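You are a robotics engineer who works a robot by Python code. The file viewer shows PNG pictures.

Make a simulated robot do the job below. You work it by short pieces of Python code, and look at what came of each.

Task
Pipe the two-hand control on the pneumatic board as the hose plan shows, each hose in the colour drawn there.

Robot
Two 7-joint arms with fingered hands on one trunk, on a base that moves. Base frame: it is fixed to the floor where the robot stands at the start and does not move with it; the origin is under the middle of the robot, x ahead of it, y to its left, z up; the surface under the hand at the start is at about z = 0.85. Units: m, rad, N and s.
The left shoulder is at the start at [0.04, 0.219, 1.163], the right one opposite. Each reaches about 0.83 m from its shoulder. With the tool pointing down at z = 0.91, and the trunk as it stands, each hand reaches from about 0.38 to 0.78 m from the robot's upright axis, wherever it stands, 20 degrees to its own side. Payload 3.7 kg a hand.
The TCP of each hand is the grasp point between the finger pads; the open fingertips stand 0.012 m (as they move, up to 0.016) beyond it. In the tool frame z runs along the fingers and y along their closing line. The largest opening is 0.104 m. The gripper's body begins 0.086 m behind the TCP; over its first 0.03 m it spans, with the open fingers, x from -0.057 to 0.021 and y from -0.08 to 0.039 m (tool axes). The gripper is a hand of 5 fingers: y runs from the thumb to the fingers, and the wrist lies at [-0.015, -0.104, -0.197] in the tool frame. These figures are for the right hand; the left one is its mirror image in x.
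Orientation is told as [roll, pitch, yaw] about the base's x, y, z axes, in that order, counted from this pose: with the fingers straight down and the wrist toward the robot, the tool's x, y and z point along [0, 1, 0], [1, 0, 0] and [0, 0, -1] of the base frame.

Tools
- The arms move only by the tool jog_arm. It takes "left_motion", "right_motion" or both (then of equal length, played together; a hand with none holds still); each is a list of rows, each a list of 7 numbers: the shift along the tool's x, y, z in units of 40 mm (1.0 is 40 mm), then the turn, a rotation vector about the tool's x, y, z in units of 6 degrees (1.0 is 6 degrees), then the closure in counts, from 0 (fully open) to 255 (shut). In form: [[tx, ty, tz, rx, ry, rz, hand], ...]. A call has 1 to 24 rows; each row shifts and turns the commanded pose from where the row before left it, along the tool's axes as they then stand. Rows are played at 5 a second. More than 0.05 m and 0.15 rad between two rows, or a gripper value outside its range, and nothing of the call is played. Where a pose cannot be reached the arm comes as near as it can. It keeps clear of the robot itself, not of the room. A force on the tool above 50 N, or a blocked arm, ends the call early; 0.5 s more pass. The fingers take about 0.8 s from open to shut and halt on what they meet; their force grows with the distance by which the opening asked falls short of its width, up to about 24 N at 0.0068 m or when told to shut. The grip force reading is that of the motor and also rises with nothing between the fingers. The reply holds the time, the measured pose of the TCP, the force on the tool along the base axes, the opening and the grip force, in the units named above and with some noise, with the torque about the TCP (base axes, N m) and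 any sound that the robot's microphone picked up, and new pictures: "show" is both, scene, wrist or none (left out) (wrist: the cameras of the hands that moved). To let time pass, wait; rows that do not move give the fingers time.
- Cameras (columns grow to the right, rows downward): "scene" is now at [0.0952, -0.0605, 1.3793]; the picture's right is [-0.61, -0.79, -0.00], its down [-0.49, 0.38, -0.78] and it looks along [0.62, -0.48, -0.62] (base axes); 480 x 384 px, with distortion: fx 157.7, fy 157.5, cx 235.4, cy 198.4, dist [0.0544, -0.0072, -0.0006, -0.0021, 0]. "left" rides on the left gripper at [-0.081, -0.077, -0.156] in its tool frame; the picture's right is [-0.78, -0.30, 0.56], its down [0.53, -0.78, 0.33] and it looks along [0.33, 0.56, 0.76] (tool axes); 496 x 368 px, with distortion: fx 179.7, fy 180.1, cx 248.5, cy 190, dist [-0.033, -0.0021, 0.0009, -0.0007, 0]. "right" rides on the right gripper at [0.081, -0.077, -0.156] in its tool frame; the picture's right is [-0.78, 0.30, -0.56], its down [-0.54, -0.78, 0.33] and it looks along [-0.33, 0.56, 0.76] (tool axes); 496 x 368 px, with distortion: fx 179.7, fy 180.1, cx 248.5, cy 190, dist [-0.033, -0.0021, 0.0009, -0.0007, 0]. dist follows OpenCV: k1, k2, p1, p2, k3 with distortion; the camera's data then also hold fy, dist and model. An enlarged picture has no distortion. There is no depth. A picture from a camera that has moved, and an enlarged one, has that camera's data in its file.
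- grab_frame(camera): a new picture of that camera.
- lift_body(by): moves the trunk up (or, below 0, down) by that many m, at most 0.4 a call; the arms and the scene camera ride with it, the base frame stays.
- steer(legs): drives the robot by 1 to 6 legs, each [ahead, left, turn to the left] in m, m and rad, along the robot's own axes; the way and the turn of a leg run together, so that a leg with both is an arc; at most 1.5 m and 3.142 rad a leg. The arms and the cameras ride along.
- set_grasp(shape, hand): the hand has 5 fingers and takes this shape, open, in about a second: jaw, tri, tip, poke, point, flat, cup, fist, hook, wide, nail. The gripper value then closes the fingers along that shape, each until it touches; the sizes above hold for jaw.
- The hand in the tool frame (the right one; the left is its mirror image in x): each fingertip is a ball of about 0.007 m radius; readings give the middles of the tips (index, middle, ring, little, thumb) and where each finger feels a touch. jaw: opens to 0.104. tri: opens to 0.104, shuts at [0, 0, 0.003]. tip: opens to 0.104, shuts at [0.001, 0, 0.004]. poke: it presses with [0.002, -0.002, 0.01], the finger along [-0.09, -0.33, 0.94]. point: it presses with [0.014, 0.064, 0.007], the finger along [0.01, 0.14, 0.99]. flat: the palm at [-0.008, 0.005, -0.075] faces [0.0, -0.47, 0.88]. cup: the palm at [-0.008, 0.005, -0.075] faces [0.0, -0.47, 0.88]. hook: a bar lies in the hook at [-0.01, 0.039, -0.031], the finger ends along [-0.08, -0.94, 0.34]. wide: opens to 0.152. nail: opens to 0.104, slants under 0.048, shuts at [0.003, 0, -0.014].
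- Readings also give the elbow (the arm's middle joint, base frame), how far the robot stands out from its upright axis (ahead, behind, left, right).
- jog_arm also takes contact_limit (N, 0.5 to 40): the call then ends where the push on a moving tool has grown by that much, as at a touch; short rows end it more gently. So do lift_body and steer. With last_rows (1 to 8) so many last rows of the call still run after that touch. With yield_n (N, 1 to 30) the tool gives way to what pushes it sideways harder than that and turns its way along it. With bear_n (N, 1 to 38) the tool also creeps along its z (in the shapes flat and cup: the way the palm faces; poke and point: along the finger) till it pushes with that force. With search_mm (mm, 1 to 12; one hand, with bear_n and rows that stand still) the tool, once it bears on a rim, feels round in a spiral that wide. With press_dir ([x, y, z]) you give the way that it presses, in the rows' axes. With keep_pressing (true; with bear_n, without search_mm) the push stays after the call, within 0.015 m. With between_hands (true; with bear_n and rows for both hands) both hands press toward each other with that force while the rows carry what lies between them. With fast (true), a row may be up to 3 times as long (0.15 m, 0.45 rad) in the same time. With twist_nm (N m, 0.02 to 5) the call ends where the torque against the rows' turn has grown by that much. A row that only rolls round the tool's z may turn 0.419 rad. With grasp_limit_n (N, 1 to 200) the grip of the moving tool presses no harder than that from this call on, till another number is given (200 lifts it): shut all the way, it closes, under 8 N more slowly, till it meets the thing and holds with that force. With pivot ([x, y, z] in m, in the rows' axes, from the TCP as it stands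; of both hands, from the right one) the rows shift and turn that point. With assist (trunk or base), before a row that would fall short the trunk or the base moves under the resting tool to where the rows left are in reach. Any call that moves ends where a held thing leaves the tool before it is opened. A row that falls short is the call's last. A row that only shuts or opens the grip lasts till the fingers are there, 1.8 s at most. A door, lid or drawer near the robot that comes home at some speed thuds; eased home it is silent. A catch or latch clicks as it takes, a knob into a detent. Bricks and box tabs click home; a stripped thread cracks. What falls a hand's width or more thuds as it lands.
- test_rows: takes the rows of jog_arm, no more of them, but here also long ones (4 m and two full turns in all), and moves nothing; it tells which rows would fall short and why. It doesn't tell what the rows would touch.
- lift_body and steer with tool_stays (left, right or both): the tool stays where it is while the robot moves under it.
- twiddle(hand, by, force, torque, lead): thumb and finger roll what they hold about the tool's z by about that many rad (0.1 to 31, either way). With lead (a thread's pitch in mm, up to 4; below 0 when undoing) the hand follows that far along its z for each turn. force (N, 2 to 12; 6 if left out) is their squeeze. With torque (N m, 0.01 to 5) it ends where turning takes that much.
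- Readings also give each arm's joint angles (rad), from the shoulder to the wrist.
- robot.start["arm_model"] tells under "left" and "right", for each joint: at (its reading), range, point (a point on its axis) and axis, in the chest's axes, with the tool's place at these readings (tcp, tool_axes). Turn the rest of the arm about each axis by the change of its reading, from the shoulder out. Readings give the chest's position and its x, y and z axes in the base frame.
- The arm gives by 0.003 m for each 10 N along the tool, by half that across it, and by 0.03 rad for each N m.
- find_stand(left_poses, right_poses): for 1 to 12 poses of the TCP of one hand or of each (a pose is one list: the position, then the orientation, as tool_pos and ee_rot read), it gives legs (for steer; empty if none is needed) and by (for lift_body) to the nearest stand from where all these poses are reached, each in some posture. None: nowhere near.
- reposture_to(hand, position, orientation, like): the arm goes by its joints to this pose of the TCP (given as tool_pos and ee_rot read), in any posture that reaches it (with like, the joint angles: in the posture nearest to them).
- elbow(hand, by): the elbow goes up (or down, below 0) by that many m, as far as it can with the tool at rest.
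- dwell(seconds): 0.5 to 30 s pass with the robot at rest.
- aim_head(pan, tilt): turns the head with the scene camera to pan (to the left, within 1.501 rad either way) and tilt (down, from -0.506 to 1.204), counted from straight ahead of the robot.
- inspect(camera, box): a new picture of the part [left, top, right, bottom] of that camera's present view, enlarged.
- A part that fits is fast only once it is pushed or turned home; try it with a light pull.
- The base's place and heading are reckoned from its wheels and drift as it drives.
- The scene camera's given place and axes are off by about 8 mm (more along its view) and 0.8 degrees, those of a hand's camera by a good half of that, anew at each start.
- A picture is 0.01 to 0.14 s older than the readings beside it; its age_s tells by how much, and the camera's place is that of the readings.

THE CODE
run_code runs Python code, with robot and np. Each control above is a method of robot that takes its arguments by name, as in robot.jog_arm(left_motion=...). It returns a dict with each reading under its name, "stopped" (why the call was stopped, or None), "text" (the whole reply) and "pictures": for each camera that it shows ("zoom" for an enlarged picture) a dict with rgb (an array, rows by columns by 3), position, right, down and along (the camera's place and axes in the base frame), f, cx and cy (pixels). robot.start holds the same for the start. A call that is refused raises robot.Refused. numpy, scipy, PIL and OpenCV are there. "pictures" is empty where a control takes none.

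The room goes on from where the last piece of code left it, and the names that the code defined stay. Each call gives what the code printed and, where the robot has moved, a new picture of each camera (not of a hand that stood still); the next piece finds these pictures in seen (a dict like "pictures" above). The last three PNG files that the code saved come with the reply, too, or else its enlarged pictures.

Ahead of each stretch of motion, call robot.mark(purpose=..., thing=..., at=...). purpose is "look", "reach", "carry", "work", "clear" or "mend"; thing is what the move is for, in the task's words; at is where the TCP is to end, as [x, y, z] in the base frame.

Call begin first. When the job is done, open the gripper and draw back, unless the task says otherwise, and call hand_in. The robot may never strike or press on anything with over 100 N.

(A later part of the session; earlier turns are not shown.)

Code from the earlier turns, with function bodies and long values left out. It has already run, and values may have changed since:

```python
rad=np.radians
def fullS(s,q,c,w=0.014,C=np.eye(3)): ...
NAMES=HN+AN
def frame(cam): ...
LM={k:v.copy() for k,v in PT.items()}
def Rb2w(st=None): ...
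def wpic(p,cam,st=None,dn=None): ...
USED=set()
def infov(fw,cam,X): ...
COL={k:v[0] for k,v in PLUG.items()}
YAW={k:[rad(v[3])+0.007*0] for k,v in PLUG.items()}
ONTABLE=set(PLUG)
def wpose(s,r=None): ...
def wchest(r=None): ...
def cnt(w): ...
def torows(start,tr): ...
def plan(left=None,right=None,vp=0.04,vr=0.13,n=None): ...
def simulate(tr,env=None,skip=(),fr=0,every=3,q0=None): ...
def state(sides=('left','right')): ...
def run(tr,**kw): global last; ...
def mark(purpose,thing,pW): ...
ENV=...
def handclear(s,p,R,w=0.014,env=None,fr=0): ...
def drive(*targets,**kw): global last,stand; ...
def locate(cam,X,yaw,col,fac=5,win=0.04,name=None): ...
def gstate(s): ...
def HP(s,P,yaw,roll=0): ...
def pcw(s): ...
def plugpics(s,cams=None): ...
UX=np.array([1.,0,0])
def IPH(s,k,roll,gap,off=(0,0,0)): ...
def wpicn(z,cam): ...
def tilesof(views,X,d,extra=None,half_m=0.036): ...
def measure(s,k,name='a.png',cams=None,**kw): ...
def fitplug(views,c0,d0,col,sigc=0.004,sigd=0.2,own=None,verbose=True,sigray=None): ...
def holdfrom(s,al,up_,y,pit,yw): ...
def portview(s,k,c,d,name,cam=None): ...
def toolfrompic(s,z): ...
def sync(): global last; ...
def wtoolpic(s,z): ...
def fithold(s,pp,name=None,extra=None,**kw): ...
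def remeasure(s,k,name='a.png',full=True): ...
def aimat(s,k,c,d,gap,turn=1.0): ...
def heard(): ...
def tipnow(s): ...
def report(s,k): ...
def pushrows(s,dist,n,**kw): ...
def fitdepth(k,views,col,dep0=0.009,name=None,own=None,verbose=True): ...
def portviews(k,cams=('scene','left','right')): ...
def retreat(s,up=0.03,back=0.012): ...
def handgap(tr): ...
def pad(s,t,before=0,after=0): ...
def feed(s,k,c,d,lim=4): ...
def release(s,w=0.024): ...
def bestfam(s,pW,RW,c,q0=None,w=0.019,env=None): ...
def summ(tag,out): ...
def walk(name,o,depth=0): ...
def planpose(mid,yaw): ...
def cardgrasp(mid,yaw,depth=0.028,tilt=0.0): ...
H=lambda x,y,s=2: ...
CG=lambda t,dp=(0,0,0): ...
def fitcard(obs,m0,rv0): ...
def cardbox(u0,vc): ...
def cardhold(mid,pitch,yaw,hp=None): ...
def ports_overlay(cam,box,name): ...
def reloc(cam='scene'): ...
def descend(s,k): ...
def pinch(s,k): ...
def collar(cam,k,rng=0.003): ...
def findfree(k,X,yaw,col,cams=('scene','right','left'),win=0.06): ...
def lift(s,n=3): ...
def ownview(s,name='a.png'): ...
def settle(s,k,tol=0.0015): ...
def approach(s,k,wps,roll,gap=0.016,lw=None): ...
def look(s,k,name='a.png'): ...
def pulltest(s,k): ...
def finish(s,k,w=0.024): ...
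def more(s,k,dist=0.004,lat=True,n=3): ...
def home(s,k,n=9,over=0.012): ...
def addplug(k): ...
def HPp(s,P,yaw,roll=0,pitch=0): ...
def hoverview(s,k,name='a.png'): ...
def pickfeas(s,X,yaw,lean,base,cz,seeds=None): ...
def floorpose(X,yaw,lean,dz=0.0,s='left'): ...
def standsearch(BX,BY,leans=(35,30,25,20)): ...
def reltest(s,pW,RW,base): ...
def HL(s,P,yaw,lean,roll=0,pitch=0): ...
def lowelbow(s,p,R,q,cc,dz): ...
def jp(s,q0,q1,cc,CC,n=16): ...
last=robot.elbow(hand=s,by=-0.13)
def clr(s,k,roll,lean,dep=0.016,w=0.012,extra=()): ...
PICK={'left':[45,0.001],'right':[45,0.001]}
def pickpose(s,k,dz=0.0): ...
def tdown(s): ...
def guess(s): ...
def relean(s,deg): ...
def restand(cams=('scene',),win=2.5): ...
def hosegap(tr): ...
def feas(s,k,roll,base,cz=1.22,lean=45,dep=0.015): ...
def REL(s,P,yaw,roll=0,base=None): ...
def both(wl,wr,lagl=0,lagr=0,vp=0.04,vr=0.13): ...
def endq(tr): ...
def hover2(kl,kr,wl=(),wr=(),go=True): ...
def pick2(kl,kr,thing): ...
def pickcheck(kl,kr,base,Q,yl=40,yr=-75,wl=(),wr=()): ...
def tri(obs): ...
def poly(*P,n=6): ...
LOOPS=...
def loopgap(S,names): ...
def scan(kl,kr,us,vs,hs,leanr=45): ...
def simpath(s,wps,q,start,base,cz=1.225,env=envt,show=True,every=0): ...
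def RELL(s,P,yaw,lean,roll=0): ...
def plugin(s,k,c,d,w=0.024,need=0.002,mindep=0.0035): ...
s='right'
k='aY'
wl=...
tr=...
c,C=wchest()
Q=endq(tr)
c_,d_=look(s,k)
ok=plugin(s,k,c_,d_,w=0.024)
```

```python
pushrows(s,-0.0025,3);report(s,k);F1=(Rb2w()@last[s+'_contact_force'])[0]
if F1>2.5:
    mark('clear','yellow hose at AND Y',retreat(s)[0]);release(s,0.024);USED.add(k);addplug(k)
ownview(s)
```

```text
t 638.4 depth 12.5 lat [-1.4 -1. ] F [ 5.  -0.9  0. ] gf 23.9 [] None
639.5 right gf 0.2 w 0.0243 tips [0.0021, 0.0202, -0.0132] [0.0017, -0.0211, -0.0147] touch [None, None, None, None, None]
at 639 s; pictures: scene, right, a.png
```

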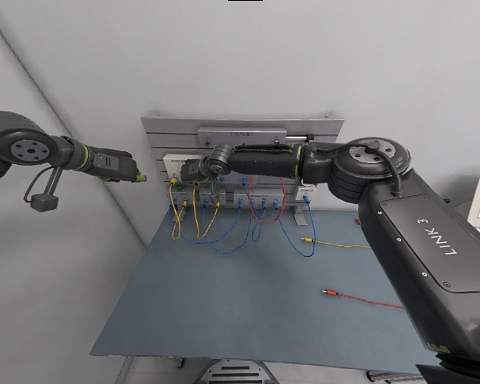

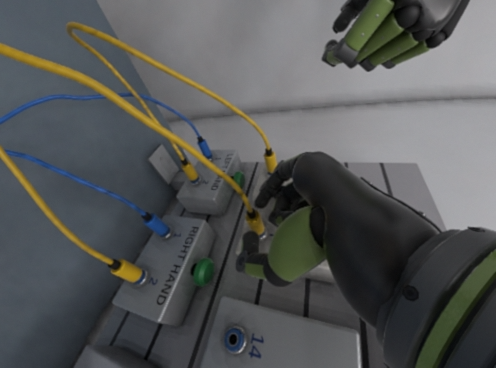

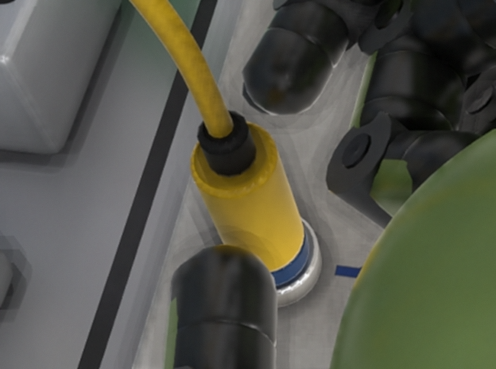

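```python
LOOPS['yel2']=poly([.84,.154,1.10],[.78,.15,1.08],[.72,.13,1.02],[.69,.11,.95],[.74,.09,.95],[.84,.084,.985])
RL=[0.45,0.15,1.19];RR=[0.45,-0.24,1.15]
wr=[retreat('right'),HP('right',[0.77,0.08,1.19],-10,0),HP('right',[0.735,-0.09,1.20],-45,0),REL('right',RR,-80)]
wl=[REL('left',RL,25)]
tr=both(wl,wr,lagl=6);Q=endq(tr);simulate(tr,every=0);handgap(tr)
c,C=wchest();simpath('right',wr,np.array(last['right_joint angles']),wpose('right'),(c[0],c[1],3))
PICK['left']=[45,0.001]
for base in [(0.21,-0.42,-21),(0.23,-0.40,-22),(0.24,-0.38,-25),(0.24,-0.40,-20)]:
    print(base)
    for ln in (45,50):
        PICK['left']=[ln,0.001];simpath('left',[HP('left',[0.86,-0.56,1.04],0),pickpose('left','Hf',0.06),pickpose('left','Hf')],Q['left'],REL('left',RL,25,base=base),base)
    simpath('right',[HP('right',[0.49,-0.69,1.0],-140),pickpose('right','Hn',0.05),pickpose('right','Hn')],Q['right'],REL('right',RR,-80,base=base),base)
for r in (-12,-6,0): print(r,clr('right','tO',r,45),clr('left','cB',r-10,45))
```

```text
left worst (0.0574, 'wall', 'elbow', 0)
right worst (0.0091, 'plaY', 'itip', 0)
arm gap (0.083, 'iPIP', 'iPIP', 1)
   right 15 [ 2.37  0.65 -2.22  2.23  1.11 -1.55  1.05] el [ 0.51 -0.4   1.4 ] lim 0.28 e 0.000 q6 0.48 (0.0172, 'and', 'lDIP') (0.02, 'yel2', 'ttip')
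(0.21, -0.42, -21)
   left 14 [ 1.27  0.29 -1.85  0.85  0.94 -0.18 -0.31] el [ 0.63 -0.26  1.13] lim 0.23 e 0.000 q6 0.18 (0.0835, 'back', 'lPIP') (0.076, 'red1', 'elbow')
   left 14 [ 1.19  0.32 -1.69  0.9   0.51 -0.23 -0.1 ] el [ 0.62 -0.25  1.11] lim 0.23 e 0.000 q6 0.23 (0.0875, 'back', 'itip') (0.066, 'red1', 'elbow')
   right 14 [ 1.43 -0.18 -2.21  1.32  1.87 -1.88  2.4 ] el [ 0.48 -0.68  1.17] lim 0.07 e 0.000 q6 1.59 (0.1825, 'table2', 'itip') (0.189, 'gauge', 'wrist')
(0.23, -0.4, -22)
   left 14 [ 1.24  0.31 -1.77  0.95  0.67 -0.27 -0.1 ] el [ 0.65 -0.24  1.12] lim 0.23 e 0.000 q6 0.27 (0.0835, 'back', 'lPIP') (0.054, 'red1', 'elbow')
   left 14 [ 1.17  0.33 -1.67  0.99  0.35 -0.31  0.05] el [ 0.64 -0.24  1.1 ] lim 0.23 e 0.000 q6 0.31 (0.0875, 'back', 'itip') (0.044, 'red1', 'elbow')
   right 14 [ 1.44 -0.12 -2.21  1.43  1.85 -1.85  2.44] el [ 0.49 -0.68  1.17] lim 0.08 e 0.000 q6 1.59 (0.1825, 'table2', 'itip') (0.189, 'gauge', 'wrist')
(0.24, -0.38, -25)
   left 13 [ 1.23  0.36 -1.74  1.02  0.53 -0.34  0.04] el [ 0.67 -0.23  1.12] lim 0.23 e 0.000 q6 0.34 (0.0835, 'back', 'lPIP') (0.035, 'red1', 'elbow')
   left 13 [ 1.17  0.37 -1.67  1.05  0.26 -0.38  0.16] el [ 0.66 -0.23  1.1 ] lim 0.23 e 0.000 q6 0.38 (0.0875, 'back', 'itip') (0.027, 'red1', 'elbow')
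   right 14 [ 1.44 -0.11 -2.21  1.46  1.8  -1.86  2.42] el [ 0.49 -0.68  1.17] lim 0.08 e 0.000 q6 1.58 (0.1815, 'table2', 'itip') (0.189, 'gauge', 'wrist')
(0.24, -0.4, -20)
   left 14 [ 1.24  0.27 -1.77  0.95  0.65 -0.29 -0.09] el [ 0.65 -0.24  1.12] lim 0.23 e 0.000 q6 0.29 (0.0835, 'back', 'lPIP') (0.05, 'red1', 'elbow')
   left 14 [ 1.17  0.29 -1.68  0.99  0.34 -0.33  0.06] el [ 0.64 -0.24  1.1 ] lim 0.23 e 0.000 q6 0.33 (0.0875, 'back', 'itip') (0.041, 'red1', 'elbow')
   right 14 [ 1.45 -0.07 -2.22  1.51  1.86 -1.83  2.5 ] el [ 0.51 -0.69  1.18] lim 0.09 e 0.000 q6 1.59 (0.1834, 'table2', 'iDIP') (0.189, 'gauge', 'wrist')
-12 (-0.0002, 'retI', 'iPIP') (0.0133, 'cyl', 'rPIP')
-6 (0.0045, 'retI', 'iPIP') (0.0128, 'cyl', 'rPIP')
0 (0.007, 'pltI', 'iDIP') (0.0127, 'cyl', 'rPIP')
at 639 s; pictures: none, as the robot has not moved
```

```python
mark('clear','yellow hose at AND Y',tr['right'][-1][0]);run(tr)
print('R2',end=' ');fitdepth('R2',portviews('R2'),'y',name='c.png');print('aY',end=' ');fitdepth('aY',portviews('aY'),'y',name='b.png')
mark('reach','red hose',LM['Hf'])
drive((0.235,-0.395,rad(-22)));sync();restand(cams=('scene','left'))
PICK['left']=[45,0.001]
def ff(k,col,cams):
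    for cam in cams:
        pass
    out=[];X=LM[k];yaw=np.median(YAW[k])
    for cam in cams:
        if infov(wpic(frame(cam),cam),cam,X) is None: continue
        r_=locate(cam,X,yaw,col,fac=6 if cam=='scene' else 4,win=0.025)
        if r_ is not None and r_[2]<0.0007 and abs(r_[3])<0.0008: out.append(r_)
    if out:
        LM[k+'2']=np.mean([o[0] for o in out],0);YAW[k+'2']=[o[1] for o in out];COL[k+'2']=col;ONTABLE.add(k+'2');ONTABLE.discard(k);print(k+'2',LM[k+'2'],np.degrees(YAW[k+'2']),'was',LM[k])
ff('Hf','r',('left','scene'));ff('Hn','r',('left','right','scene'))
```

```text
R2 depth on axis mm 13.0
aY depth on axis mm 8.5
legs [[ 0.04  -0.379 -0.432]]
at [ 0.2352 -0.4028  1.2201] -0.3730328374762497 None
scene 0 []
left 0 []
stand [ 0.235 -0.403  1.22 ] new obs 0
left [ 0.9128 -0.5727  0.8576] -0.1 rms 0.56 size -0.32
scene [ 0.912  -0.5735  0.8576] -0.1 rms 0.57 size -0.6
Hf2 [ 0.9124 -0.5731  0.8576] [-0.1237 -0.1149] was [ 0.911  -0.5734  0.8576]
scene [ 0.4722 -0.5763  0.8576] 183.2 rms 0.17 size 0.24
Hn2 [ 0.4722 -0.5763  0.8576] [183.2052] was [ 0.4723 -0.5727  0.8576]
at 646 s; pictures: scene, right, left, c.png, b.png
```

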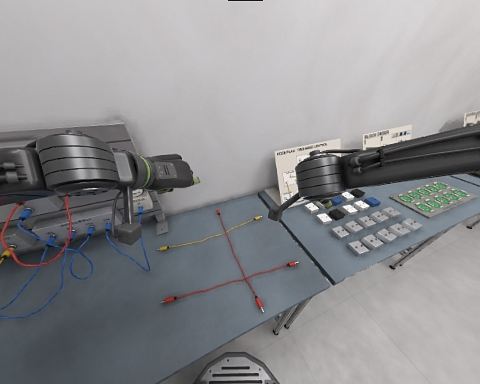

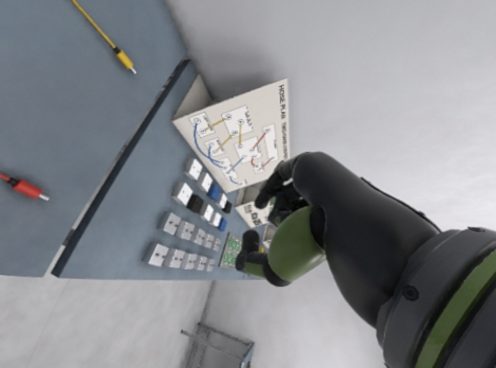

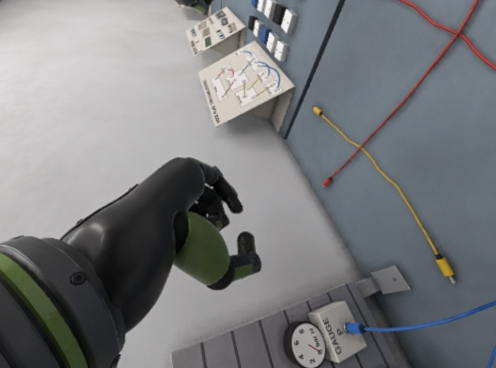

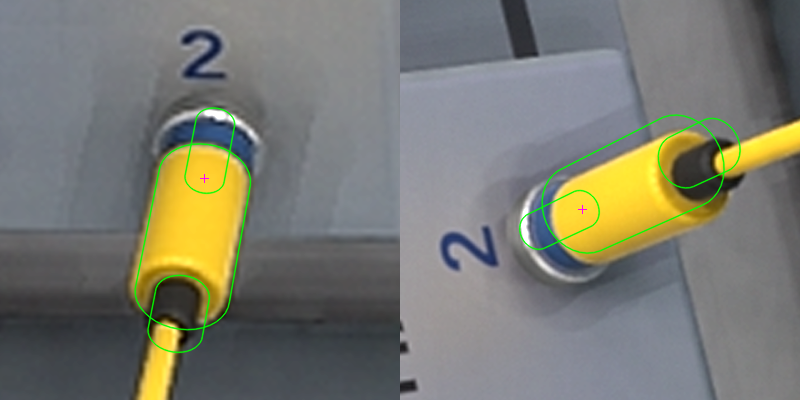

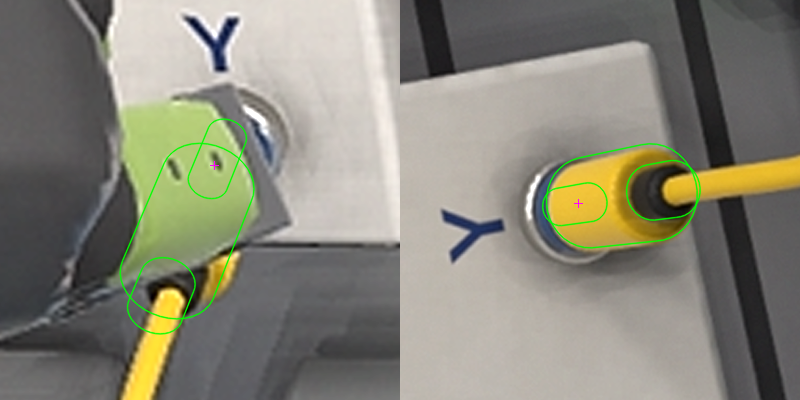

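```python
tr=plan(left=[HL('left',[0.86,-0.555,1.04],0,45),pickpose('left','Hf2',0.06),pickpose('left','Hf2',0.008)],right=[HP('right',[0.485,-0.685,1.0],-140),pickpose('right','Hn2',0.05),pickpose('right','Hn2',0.008)])
for s_ in tr: tr[s_]=[(p,R,cnt(0.024)) for p,R,g in tr[s_]]
simulate(tr,every=0);handgap(tr)
t_=robot.test_rows(**{s_+'_motion':torows(wpose(s_),t) for s_,t in tr.items()})['text'];print(t_[:200])
if t_.startswith('every'):
    mark('reach','red hose (both plugs)',pickpose('left','Hf2')[0])
    run(tr,grasp_limit_n=10);settle('left','Hf2');settle('right','Hn2');hoverview('left','Hf2','a.png');hoverview('right','Hn2','b.png');state()
```

```text
left worst (0.008, 'table', 'itip', 13)
right worst (0.008, 'table', 'itip', 13)
arm gap (0.072, 'cam', 'cam', 11)
every row is in reach
left fingertips at the last pose, as now bent (base frame): [[0.729, -0.794, 0.865], [0.719, -0.769, 0.896], [0.725, -0.768, 0.913], [0.728, -0.767, 0.926], [0.737, -0.758, 0.866
hover error mm [-0.9  0.9  1.6]
hover error mm [-1.3 -2.9 -2.1]
left p [ 0.9233 -0.5751  0.8559] d [ 1.     -0.0025 -0.0003] F [-0.5 -0.6  0.1] w 0.0235 gf 0.0 
   q [ 1.25  0.33 -1.74  1.    0.65 -0.31 -0.1 ] el [ 0.652 -0.236  1.121] (0.0432, 'table', 'cam')
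right p [ 0.4636 -0.575   0.8597] d [-0.9983 -0.0576  0.0034] F [-0.2  1.2 -0.8] w 0.0242 gf 0.0 
   q [ 1.36 -0.03 -2.04  1.51  1.72 -2.01  2.5 ] el [ 0.488 -0.704  1.147] (0.0473, 'table', 'cam')
t 650.3 chest [ 0.2348 -0.4002  1.2222] stopped None {}
at 650 s; pictures: scene, right, left, a.png, b.png
```

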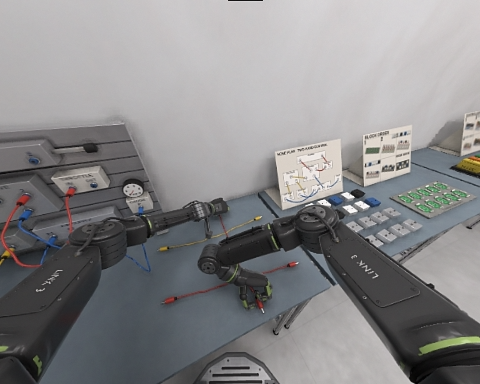

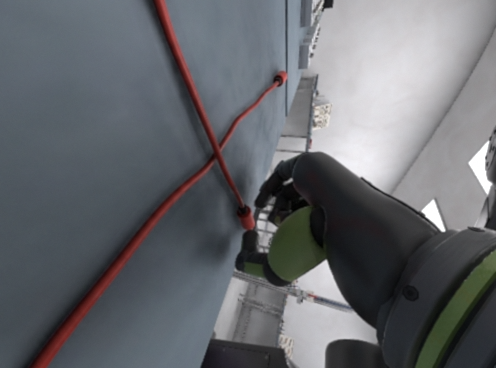

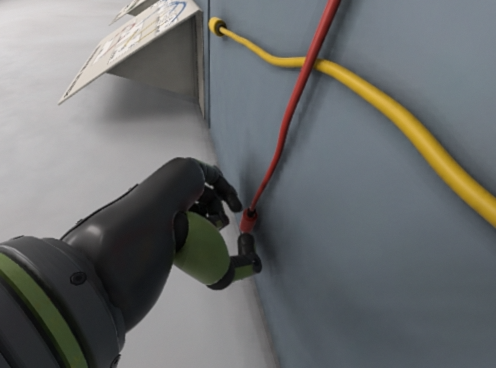

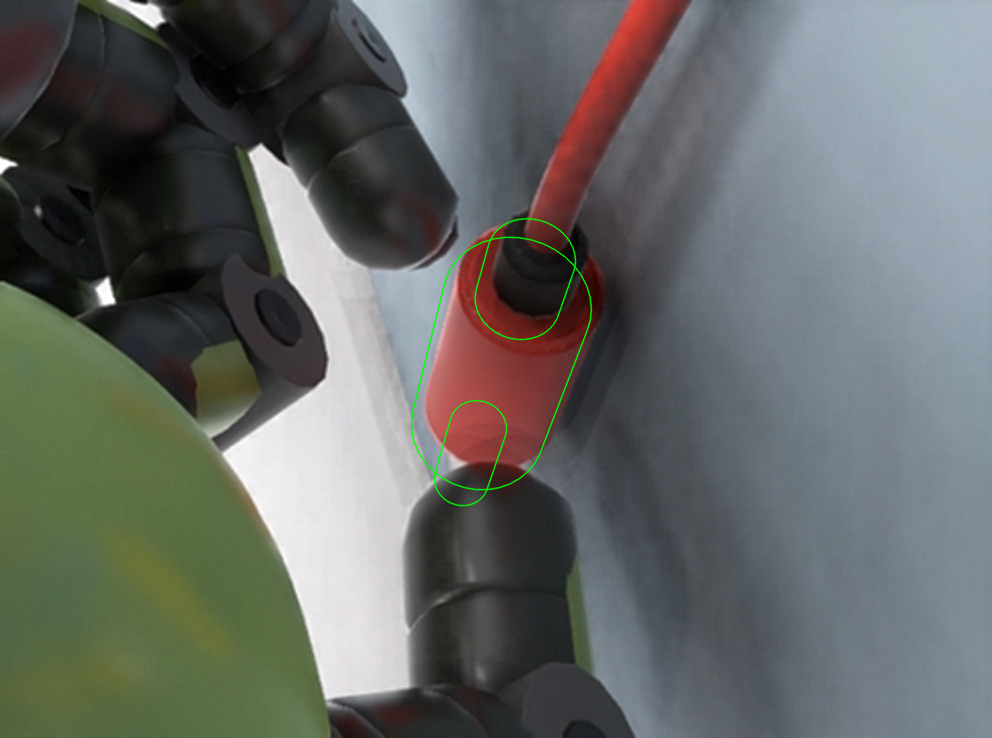

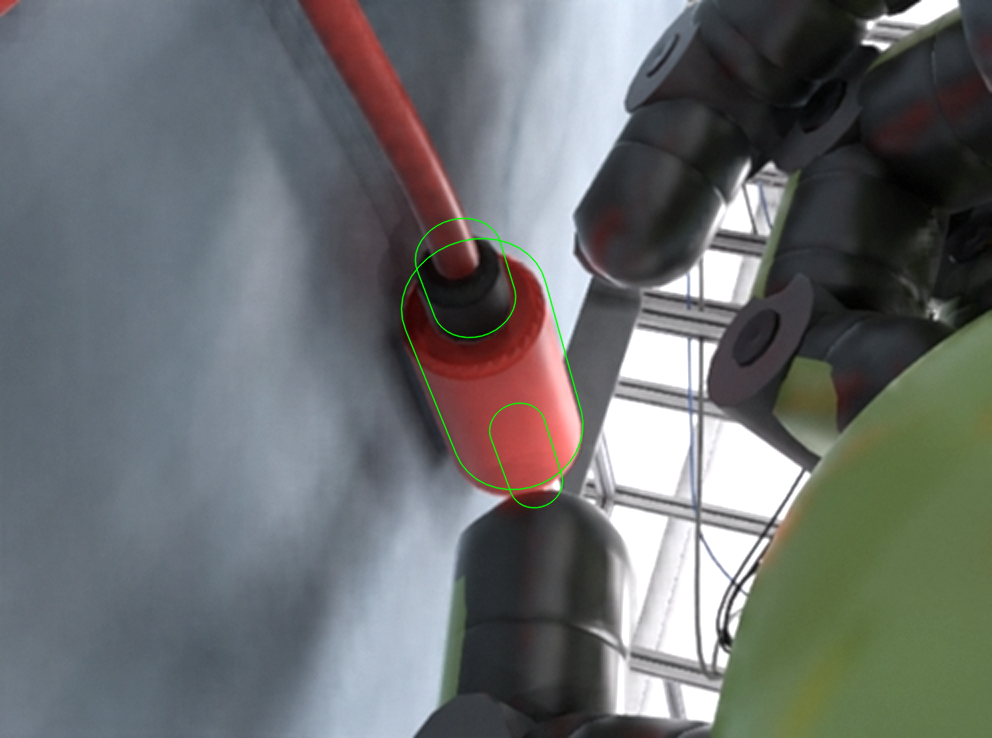

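```python
LM['Hf2'][0]-=0.002
pick2('Hf2','Hn2','red hose');state()
```

```text
z of pinch 0.8574210652985551 F [1.1 0.  3.3]
652.1 left gf 0.0 w 0.0146 tips [-0.0028, 0.0126, -0.013] [-0.0024, -0.0147, -0.0138] touch [[-0.0068, 0.0101, -0.0073], None, None, None, None]
STOPPED stopped in row 4 (right hand): the force on the tool changed by as much as was asked; the commanded pose now lies on the row's line, as far along as the tool got
z of pinch 0.8566606640404226 F [-0.2 -0.7  0.6]
654.7 right gf 10.0 w 0.0101 tips [0.0032, 0.0105, -0.0136] [0.0014, -0.0136, -0.0144] touch [[0.0039, 0.0063, -0.0096], None, None, None, [0.0028, -0.0087, -0.0117]]
655.7 left gf 5.2 w 0.0061 tips [-0.0038, 0.0094, -0.0125] [-0.003, -0.0145, -0.014] touch [[-0.0028, 0.0037, -0.0114], None, None, None, [-0.0011, -0.0089, -0.0114]]
655.7 right gf 5.3 w 0.01 tips [0.0052, 0.011, -0.0145] [0.0035, -0.0147, -0.0147] touch [[0.0016, 0.0059, -0.0126], None, None, None, [0.0023, -0.008, -0.013]]
left p [ 0.9163 -0.5735  0.8664] d [ 1.     -0.0009 -0.0014] F [-0.8 -0.4  0.3] w 0.0061 gf 5.2 
   q [ 1.25  0.36 -1.72  1.07  0.63 -0.36 -0.08] el [ 0.654 -0.227  1.124] (0.0538, 'table', 'cam')
right p [ 0.4639 -0.5795  0.8646] d [-0.9984 -0.0561 -0.0014] F [1.3 0.3 0.3] w 0.01 gf 5.3 
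   q [ 1.37 -0.02 -2.04  1.52  1.72 -2.02  2.5 ] el [ 0.489 -0.705  1.15 ] (0.0522, 'table', 'cam')
t 655.7 chest [ 0.2349 -0.4002  1.2222] stopped None {'left_touch': [[-0.0028, 0.0037, -0.0114], None, None, None, [-0.0011, -0.0089, -0.0114]], 'right_touch': [[0.0016, 0.0059, -0.0126], None, None, None, [0.0023, -0.008, -0.013]]}
at 656 s; pictures: scene, right, left, a.png
```

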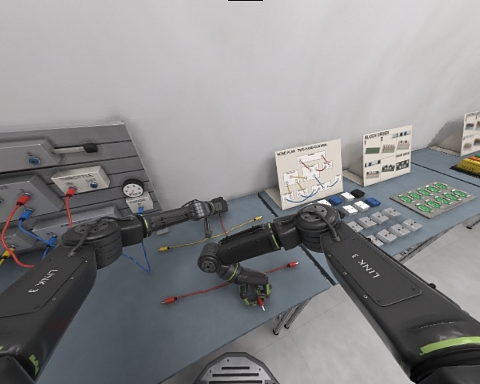

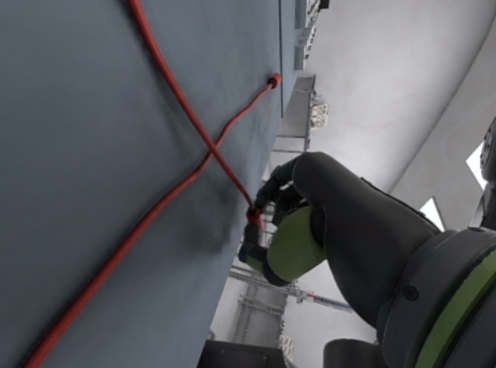

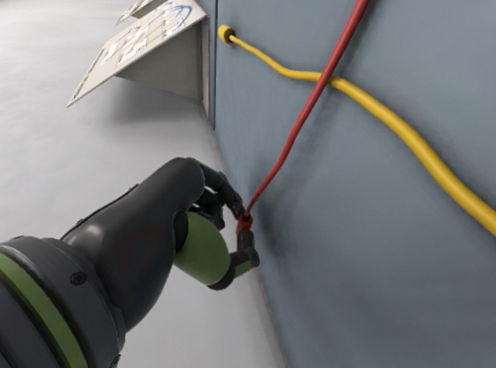

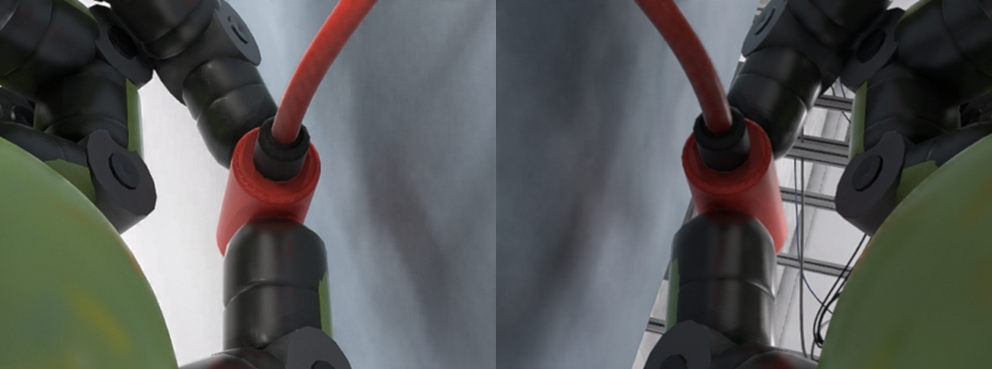

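```python
sync();c_,d_=fithold('left',plugpics('left',cams=('left','scene')),'l_hold.png')
for i in range(3):
    r_=robot.grab_frame(camera='left');print({k_:v for k_,v in r_.items() if k_ in('left_grip_width','left_fingertips','left_touch','left_gripper_force')})
```

```text
fit sd mm [0.83 0.43 0.3 ] deg [0.6 0.4] offs [0.  0.  0.2] inl [215] [383]
left hold: along 5.4 up -4.3 y -1.3 mm; pitch up 1.7, toward fingers -4.6 deg tip [ 0.9369 -0.5691  0.8717] dir [0.9964 0.079  0.0303]
{}
{}
{}
at 656 s; pictures: l_hold.png
```

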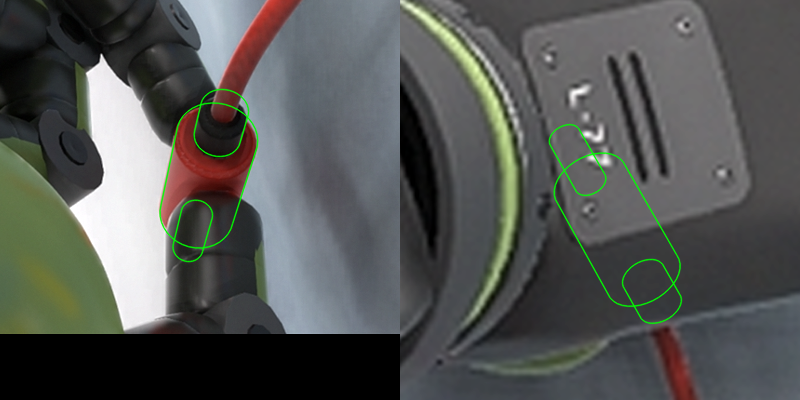

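```python
wl=[HP('left',[0.885,-0.568,0.95],1),HP('left',[0.81,-0.52,1.10],1),REL('left',[0.43,0.13,1.22],22,-12)]
wr=[HP('right',[0.48,-0.60,0.94],-163),HP('right',[0.525,-0.67,1.07],-115),REL('right',[0.42,-0.11,1.20],-20,-3)]
tr=plan(left=wl,right=wr);simulate(tr,every=0);handgap(tr);hosegap(tr)
t_=robot.test_rows(**{s_+'_motion':torows(wpose(s_),t)[:24] for s_,t in tr.items()})['text'];print(len(tr['left']),t_[:100])
c,C=wchest();simpath('left',wl,np.array(last['left_joint angles']),wpose('left'),(c[0],c[1],-21.4))
for base in [(0.25,-0.16,0),(0.25,-0.10,0),(0.25,-0.2,0)]:
    print(base)
    for r in (-3,): print('  R tO',r,feas('right','tO',r,base))
    for r in (-15,): print('  L cB',r,feas('left','cB',r,base))
```

```text
left worst (0.0275, 'table', 'itip', 0)
right worst (0.0302, 'table', 'itip', 0)
arm gap (0.065, 'cam', 'cam', 0)
tail distance [0.39  0.384 0.376 0.364 0.351 0.338 0.327 0.317 0.308 0.299 0.288 0.277 0.265 0.255 0.245 0.238 0.232 0.228 0.227 0.227 0.227]
21 every row is in reach
left fingertips at the last pose, as now bent (base frame): [[0.539, -0.601, 1
   left 14 [ 2.03  0.81 -1.47  2.23  1.33 -1.37 -0.04] el [ 0.63 -0.08  1.33] lim 0.29 e 0.000 q6 0.40 (0.0919, 'back', 'lPIP') (0.037, 'red1', 'elbow')
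(0.25, -0.16, 0)
  R tO -3 (array([ 1.79,  0.54, -1.65,  1.53,  1.51, -0.7 , -0.77]), np.float64(0.0), np.float64(0.92), array([ 0.57, -0.52,  1.28]), (0.0707, 'thr', 'flange'))
  L cB -15 (array([ 1.98,  0.4 , -1.6 ,  1.33,  1.65, -1.03, -0.93]), np.float64(0.0), np.float64(0.8), array([0.57, 0.17, 1.34]), (0.0783, 'cyl', 'flange'))
(0.25, -0.1, 0)
  R tO -3 (array([ 1.78,  0.68, -1.64,  1.56,  1.62, -0.71, -0.94]), np.float64(0.0), np.float64(0.93), array([ 0.54, -0.5 ,  1.27]), (0.0707, 'thr', 'flange'))
  L cB -15 (array([ 1.97,  0.24, -1.6 ,  1.22,  1.62, -1.03, -0.86]), np.float64(0.0), np.float64(0.64), array([0.58, 0.18, 1.34]), (0.0783, 'cyl', 'flange'))
(0.25, -0.2, 0)
  R tO -3 (array([ 1.79,  0.43, -1.65,  1.48,  1.46, -0.7 , -0.68]), np.float64(0.0), np.float64(0.83), array([ 0.58, -0.53,  1.28]), (0.0707, 'thr', 'flange'))
  L cB -15 (array([ 1.97,  0.5 , -1.6 ,  1.37,  1.68, -1.03, -0.99]), np.float64(0.0), np.float64(0.9), array([0.55, 0.16, 1.33]), (0.0783, 'cyl', 'flange'))
at 656 s; pictures: scene
```

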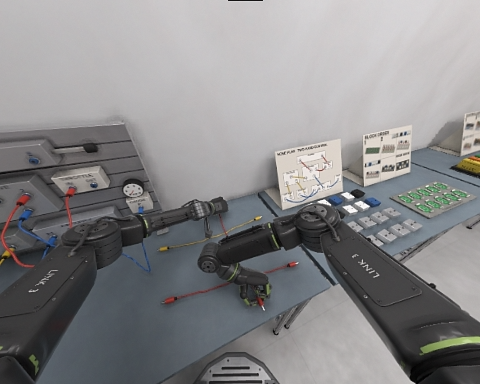

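```python
mark('carry','red hose to THROTTLE OUT and CYLINDER B',LM['tO']-UX*0.04)
run(tr,grasp_limit_n=12);gstate('left');gstate('right')
if not last['stopped'] and last['left_grip_width']>0.004 and last['right_grip_width']>0.004:
    drive((0.25,-0.18,0));sync();restand(cams=('scene','left','right'))
    for s_ in ('left','right'): fithold(s_,plugpics(s_),s_[0]+'_hold.png')
    print(pcw('left'),pcw('right'))
```

```text
661.1 left gf 5.7 w 0.0073 tips [-0.0037, 0.0091, -0.0134] [-0.0012, -0.0148, -0.0154] touch [[-0.0027, 0.0043, -0.0109], None, None, None, [-0.0019, -0.0101, -0.0127]]
661.1 right gf 5.5 w 0.0084 tips [0.0031, 0.0101, -0.0133] [0.0017, -0.014, -0.0156] touch [[0.0001, 0.005, -0.0108], None, None, None, [0.0009, -0.0083, -0.0119]]
legs [[-0.025  0.221  0.373]]
at [ 0.2502 -0.1731  1.222 ] 0.004787199221671638 None
scene 2 ['cB', 'tO']
left 4 ['tO', 'cA', 'm14', 'aA']
right 4 ['m4', 'm14', 'aA', 'cA']
stand [ 0.253 -0.172  1.222] new obs 10
  fit sd mm [0.4  0.2  0.22] deg [0.3 0.3] offs [ 0.1 -0.   0.1  1.  -0.2  0.1  0.5 -0.  -0. ] inl [202, 183, 49] [462, 280, 137]
left hold: along 2.5 up -3.2 y -1.5 mm; pitch up 1.5, toward fingers 0.4 deg tip [ 0.7121 -0.0335  1.2176] dir [0.936  0.3511 0.0237]
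  fit sd mm [0.37 0.2  0.21] deg [0.3 0.2] offs [ 0.1 -0.   0.1  0.6 -1.2  0.3  0.  -0.2  0.1] inl [213, 152, 30] [435, 273, 87]
right hold: along 1.8 up -0.6 y -0.2 mm; pitch up 3.6, toward fingers -1.4 deg tip [ 0.6994 -0.2998  1.2008] dir [ 0.9272 -0.3697  0.0609]
[ 0.6859 -0.0453  1.2192] [ 0.6739 -0.2897  1.2003]
at 664 s; pictures: scene, right, left, l_hold.png, r_hold.png
```

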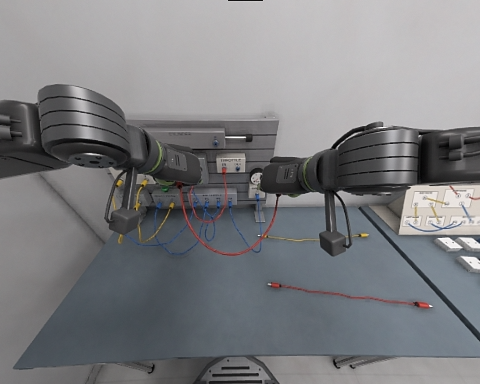

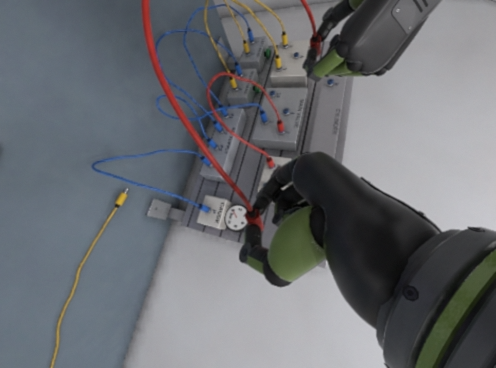

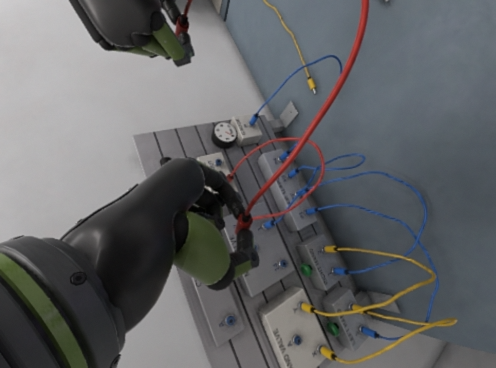

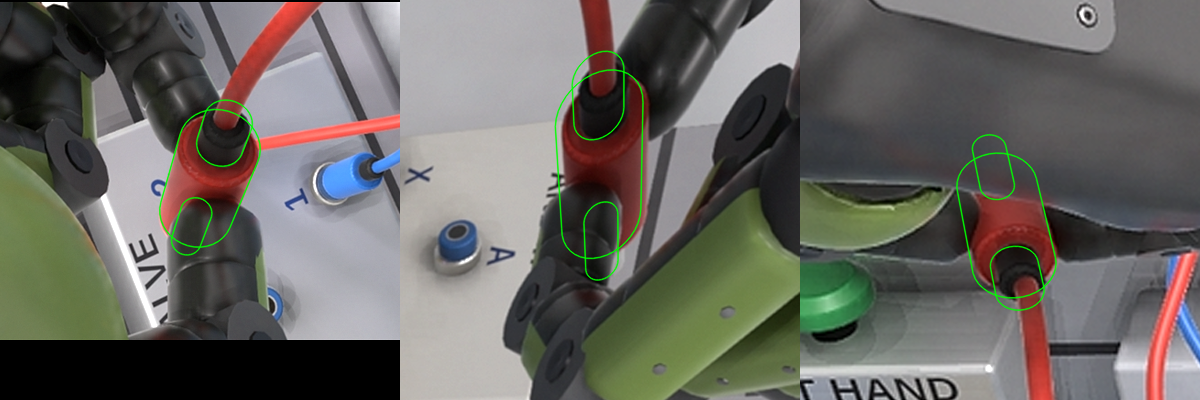

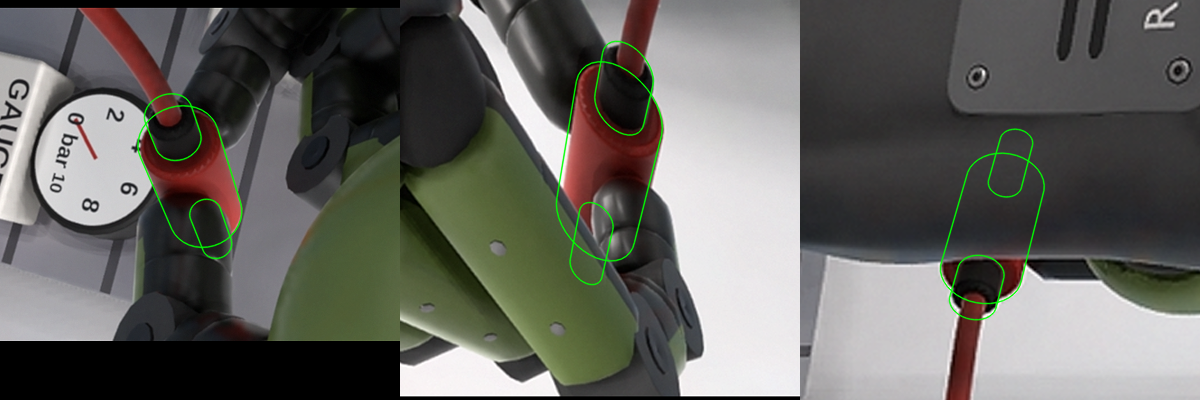

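```python
s='right';k='tO'
env={a:b for a,b in ENV.items() if a!='fit'+k}
for r in (-4,0,4,8): print(r,handclear(s,*IPH(s,k,r,-0.017),w=0.012,env=env),handclear(s,*IPH(s,k,r,-0.014),w=0.017,env=env))
tr=approach(s,k,[HP('right',[0.77,-0.225,1.17],-3,2)],2,lw=[HP('left',[0.725,-0.015,1.235],12,-12)]);hosegap(tr);print(endq(tr))
mark('carry','red hose to THROTTLE OUT',IPH(s,k,2,0.016)[0])
run(tr);c_,d_=look(s,k);state()
```

```text
-4 (0.0064, 'pltI', 'iDIP') (0.0014, 'pltI', 'iDIP')
0 (0.0073, 'pltI', 'iDIP') (0.0024, 'pltI', 'iDIP')
4 (0.0085, 'pltI', 'iDIP') (0.0039, 'pltI', 'iDIP')
8 (0.0091, 'thr', 'rPIP') (0.0058, 'pltI', 'iDIP')
left worst (0.1313, 'rem2', 'itip', 8)
right worst (0.021, 'retI', 'iDIP', 8)
arm gap (0.092, 'iPIP', 'iPIP', 3)
tail distance [0.23  0.224 0.218 0.214 0.212 0.212 0.216 0.219 0.222]
{'left': array([ 1.9919,  0.9235, -1.4461,  2.0661,  1.4666, -1.2259, -0.457 ]), 'right': array([ 1.9837,  0.5345, -1.9237,  1.6244,  1.7411, -0.4771, -0.7267])}
scene 3 ['aA', 'm14', 'cB']
left 4 ['cA', 'm4', 'm14', 'aA']
right 3 ['m4', 'm14', 'cA']
  fit sd mm [0.44 0.26 0.24] deg [0.4 0.2] offs [ 0.1 -0.   0.2 -0.  -0.6 -0.1  0.4  0.3 -0. ] inl [218, 72, 34] [423, 148, 95]
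right hold: along 1.8 up -0.6 y -0.9 mm; pitch up 4.8, toward fingers -2.3 deg tip [ 0.86   -0.1925  1.1482] dir [ 0.9998 -0.0112  0.0188]
port - tip (mm) [15.1 -0.2  0.1] tilt deg [-0.6  1.1]
collar right tO score 0.73 offset mm [0.3 0.5]
port - tip [15.1  0.1  0.6]
left p [ 0.7366 -0.0116  1.2266] d [ 0.9776  0.2105 -0.0016] F [ 0.5 -0.2 -1.1] w 0.0074 gf 5.4 
   q [ 1.98  0.94 -1.43  2.07  1.47 -1.23 -0.46] el [0.485 0.29  1.307] (0.2048, 'cyl', 'flange')
right p [ 0.8428 -0.1899  1.1399] d [ 0.9975  0.0316 -0.0626] F [ 0.2  1.  -0.4] w 0.0084 gf 4.8 
   q [ 1.96  0.54 -1.89  1.63  1.71 -0.5  -0.71] el [ 0.555 -0.538  1.327] (0.0931, 'thr', 'flange')
t 666.4 chest [ 0.2554 -0.173   1.2234] stopped None {'left_touch': [[-0.0022, 0.0041, -0.0109], None, None, None, [-0.0016, -0.0104, -0.0125]], 'right_touch': [[0.0011, 0.0049, -0.0113], None, None, None, [0.0008, -0.0083, -0.0126]]}
at 666 s; pictures: scene, right, left, a.png, b.png
```

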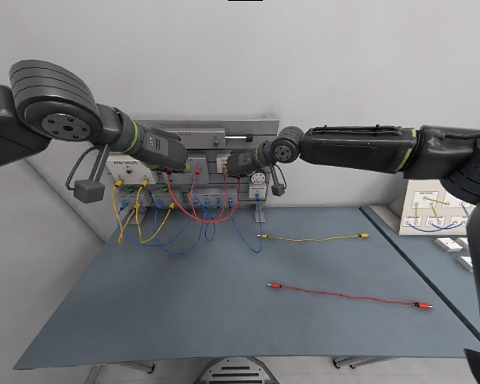

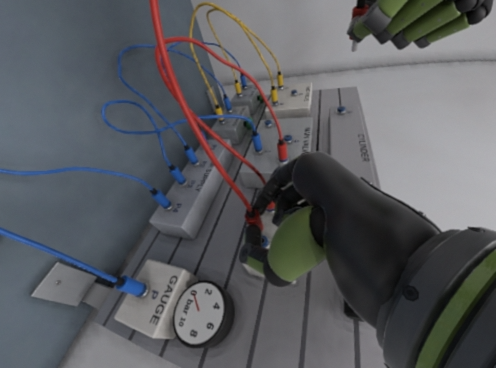

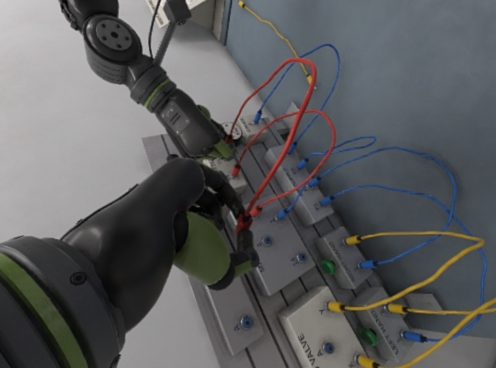

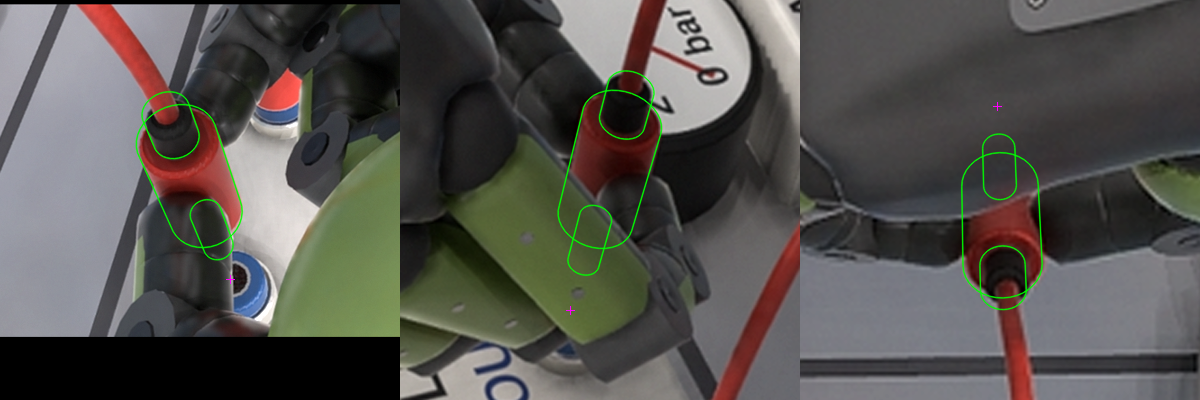

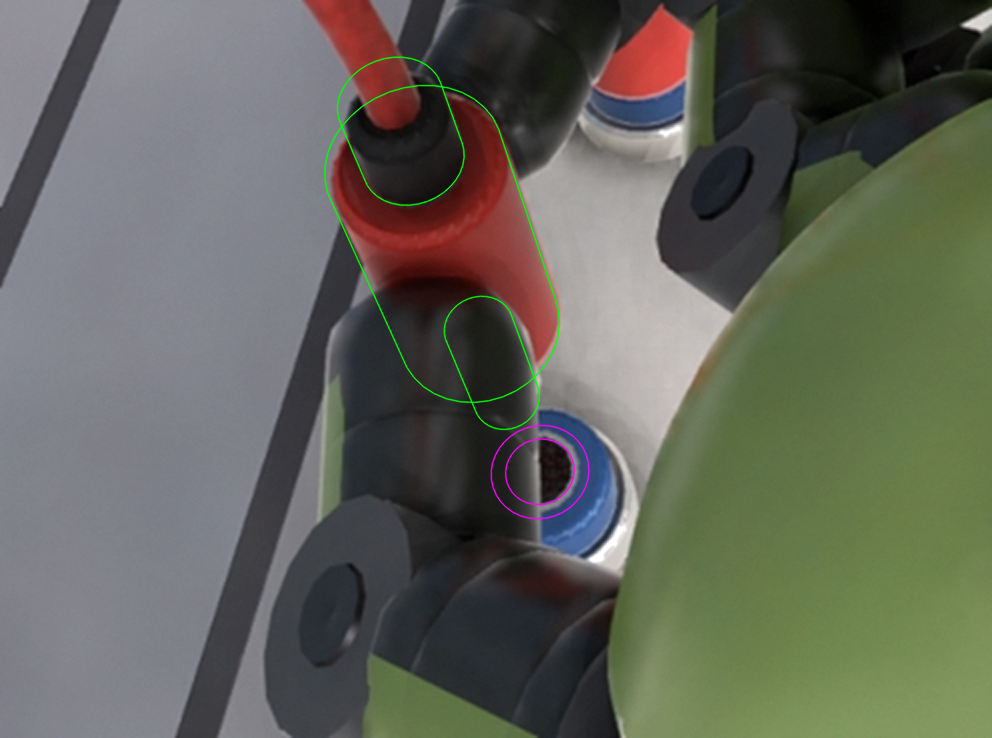

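```python
def pulltest(s,k):
    F0=(Rb2w()@last[s+'_contact_force'])[0];d0=(tipnow(s)-LM[k])[0]
    pushrows(s,-(0.0062+0.00045*max(0,-F0)),5);report(s,k);F1=(Rb2w()@last[s+'_contact_force'])[0]
    if F1<2.5 and (d0-(tipnow(s)-LM[k])[0])<0.007:
        pushrows(s,-0.003,3);report(s,k);F1=(Rb2w()@last[s+'_contact_force'])[0]
    return F1
ok=plugin(s,k,c_,d_,w=0.018);print(ok);ownview(s)
```

```text
clearance at home (0.0084, 'thr', 'rPIP')
STOPPED stopped in row 9 (right hand): the force on the tool changed by as much as was asked; the commanded pose now lies on the row's line, as far along as the tool got
t 668.9 depth 5.3 lat [-1.3 -0.8] F [-1.4 -2.   0. ] gf 10.1 [] stopped in row 9 (right hand): the force on the tool changed by as much as was asked; the commanded pose now lies on the row's line, as far along as the tool got
t 671.2 depth 16.2 lat [0.  0.3] F [-17.3  -3.4   0. ] gf 23.7 ['heard: snap'] None
t 672.7 depth 13.4 lat [-1.3 -0.3] F [ 2.8  0.1 -0.4] gf 24.0 [] None
673.8 right gf 0.2 w 0.0196 tips [0.0031, 0.0163, -0.013] [0.0017, -0.0176, -0.0136] touch [None, None, None, None, None]
True
at 674 s; pictures: scene, right, a.png
```

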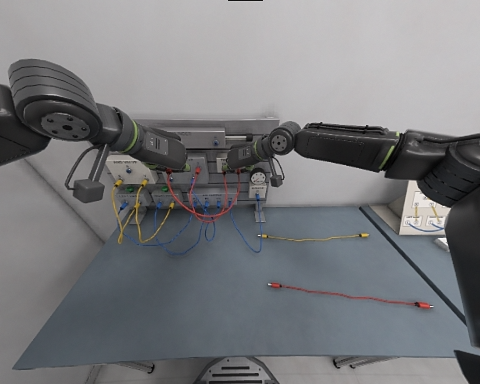

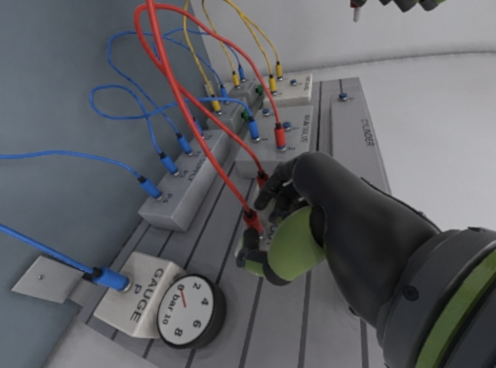

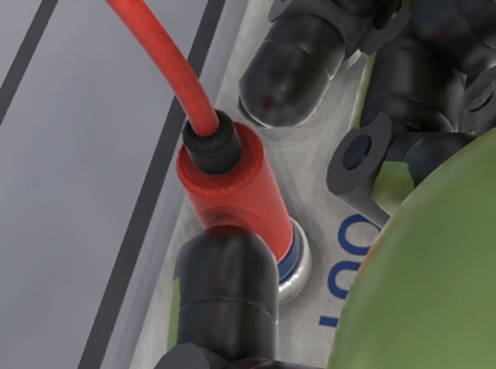

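```python
addplug('tO')
s='left';k='cB'
tr=both([HP('left',[0.785,-0.095,1.245],2,-15),IPH(s,k,-15,0.016)],[retreat('right'),HP('right',[0.785,-0.28,1.19],-12,0),HP('right',[0.725,-0.37,1.17],-30,0)],lagl=4,vp=0.03,vr=0.11)
simulate(tr,every=0);handgap(tr)
mark('carry','red hose to CYLINDER B',IPH(s,k,-15,0.016)[0])
run(tr,grasp_limit_n=12);c_,d_=look(s,k);state()
```

```text
left worst (0.0367, 'fitcB', 'itip', 11)
right worst (0.0025, 'pltO', 'ttip', 0)
arm gap (0.111, 'iPIP', 'iMCP', 1)
scene 4 ['aA', 'm14', 'cA', 'm4']
left 2 ['m4', 'm14']
right 2 ['m4', 'm14']
  fit sd mm [0.39 0.21 0.22] deg [0.3 0.3] offs [ 0.1 -0.   0.2  0.6 -0.3  0.4  0.2 -0.4 -0.1] inl [217, 131, 64] [386, 214, 144]
left hold: along 1.0 up -1.9 y -3.3 mm; pitch up 4.3, toward fingers 0.1 deg tip [ 0.8606 -0.1197  1.2445] dir [ 0.9987 -0.0055  0.0507]
port - tip (mm) [14.4 -0.  -2.2] tilt deg [-0.3  2.9]
collar left cB score 0.12 offset mm [ 0.4 -0.6]
port - tip [14.4 -0.  -2.2]
left p [ 0.8446 -0.1225  1.2358] d [ 0.9997  0.0157 -0.021 ] F [-0.4 -0.2 -0.3] w 0.0069 gf 5.6 
   q [ 1.92  0.49 -1.45  1.5   1.54 -1.16 -0.82] el [0.568 0.177 1.32 ] (0.104, 'cyl', 'flange')
right p [ 0.7343 -0.3739  1.1627] d [ 0.8676 -0.4972 -0.0025] F [ 0.5 -0.4 -0.1] w 0.0183 gf 0.2 
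   q [ 2.35  1.02 -2.1   2.28  1.08 -0.9   0.17] el [ 0.427 -0.653  1.342] (0.2483, 'gauge', 'flange')
t 677.4 chest [ 0.2546 -0.174   1.2207] stopped None {'left_touch': [[-0.0023, 0.0039, -0.0122], None, None, None, [-0.0024, -0.0098, -0.014]]}
at 677 s; pictures: scene, right, left, a.png, b.png
```

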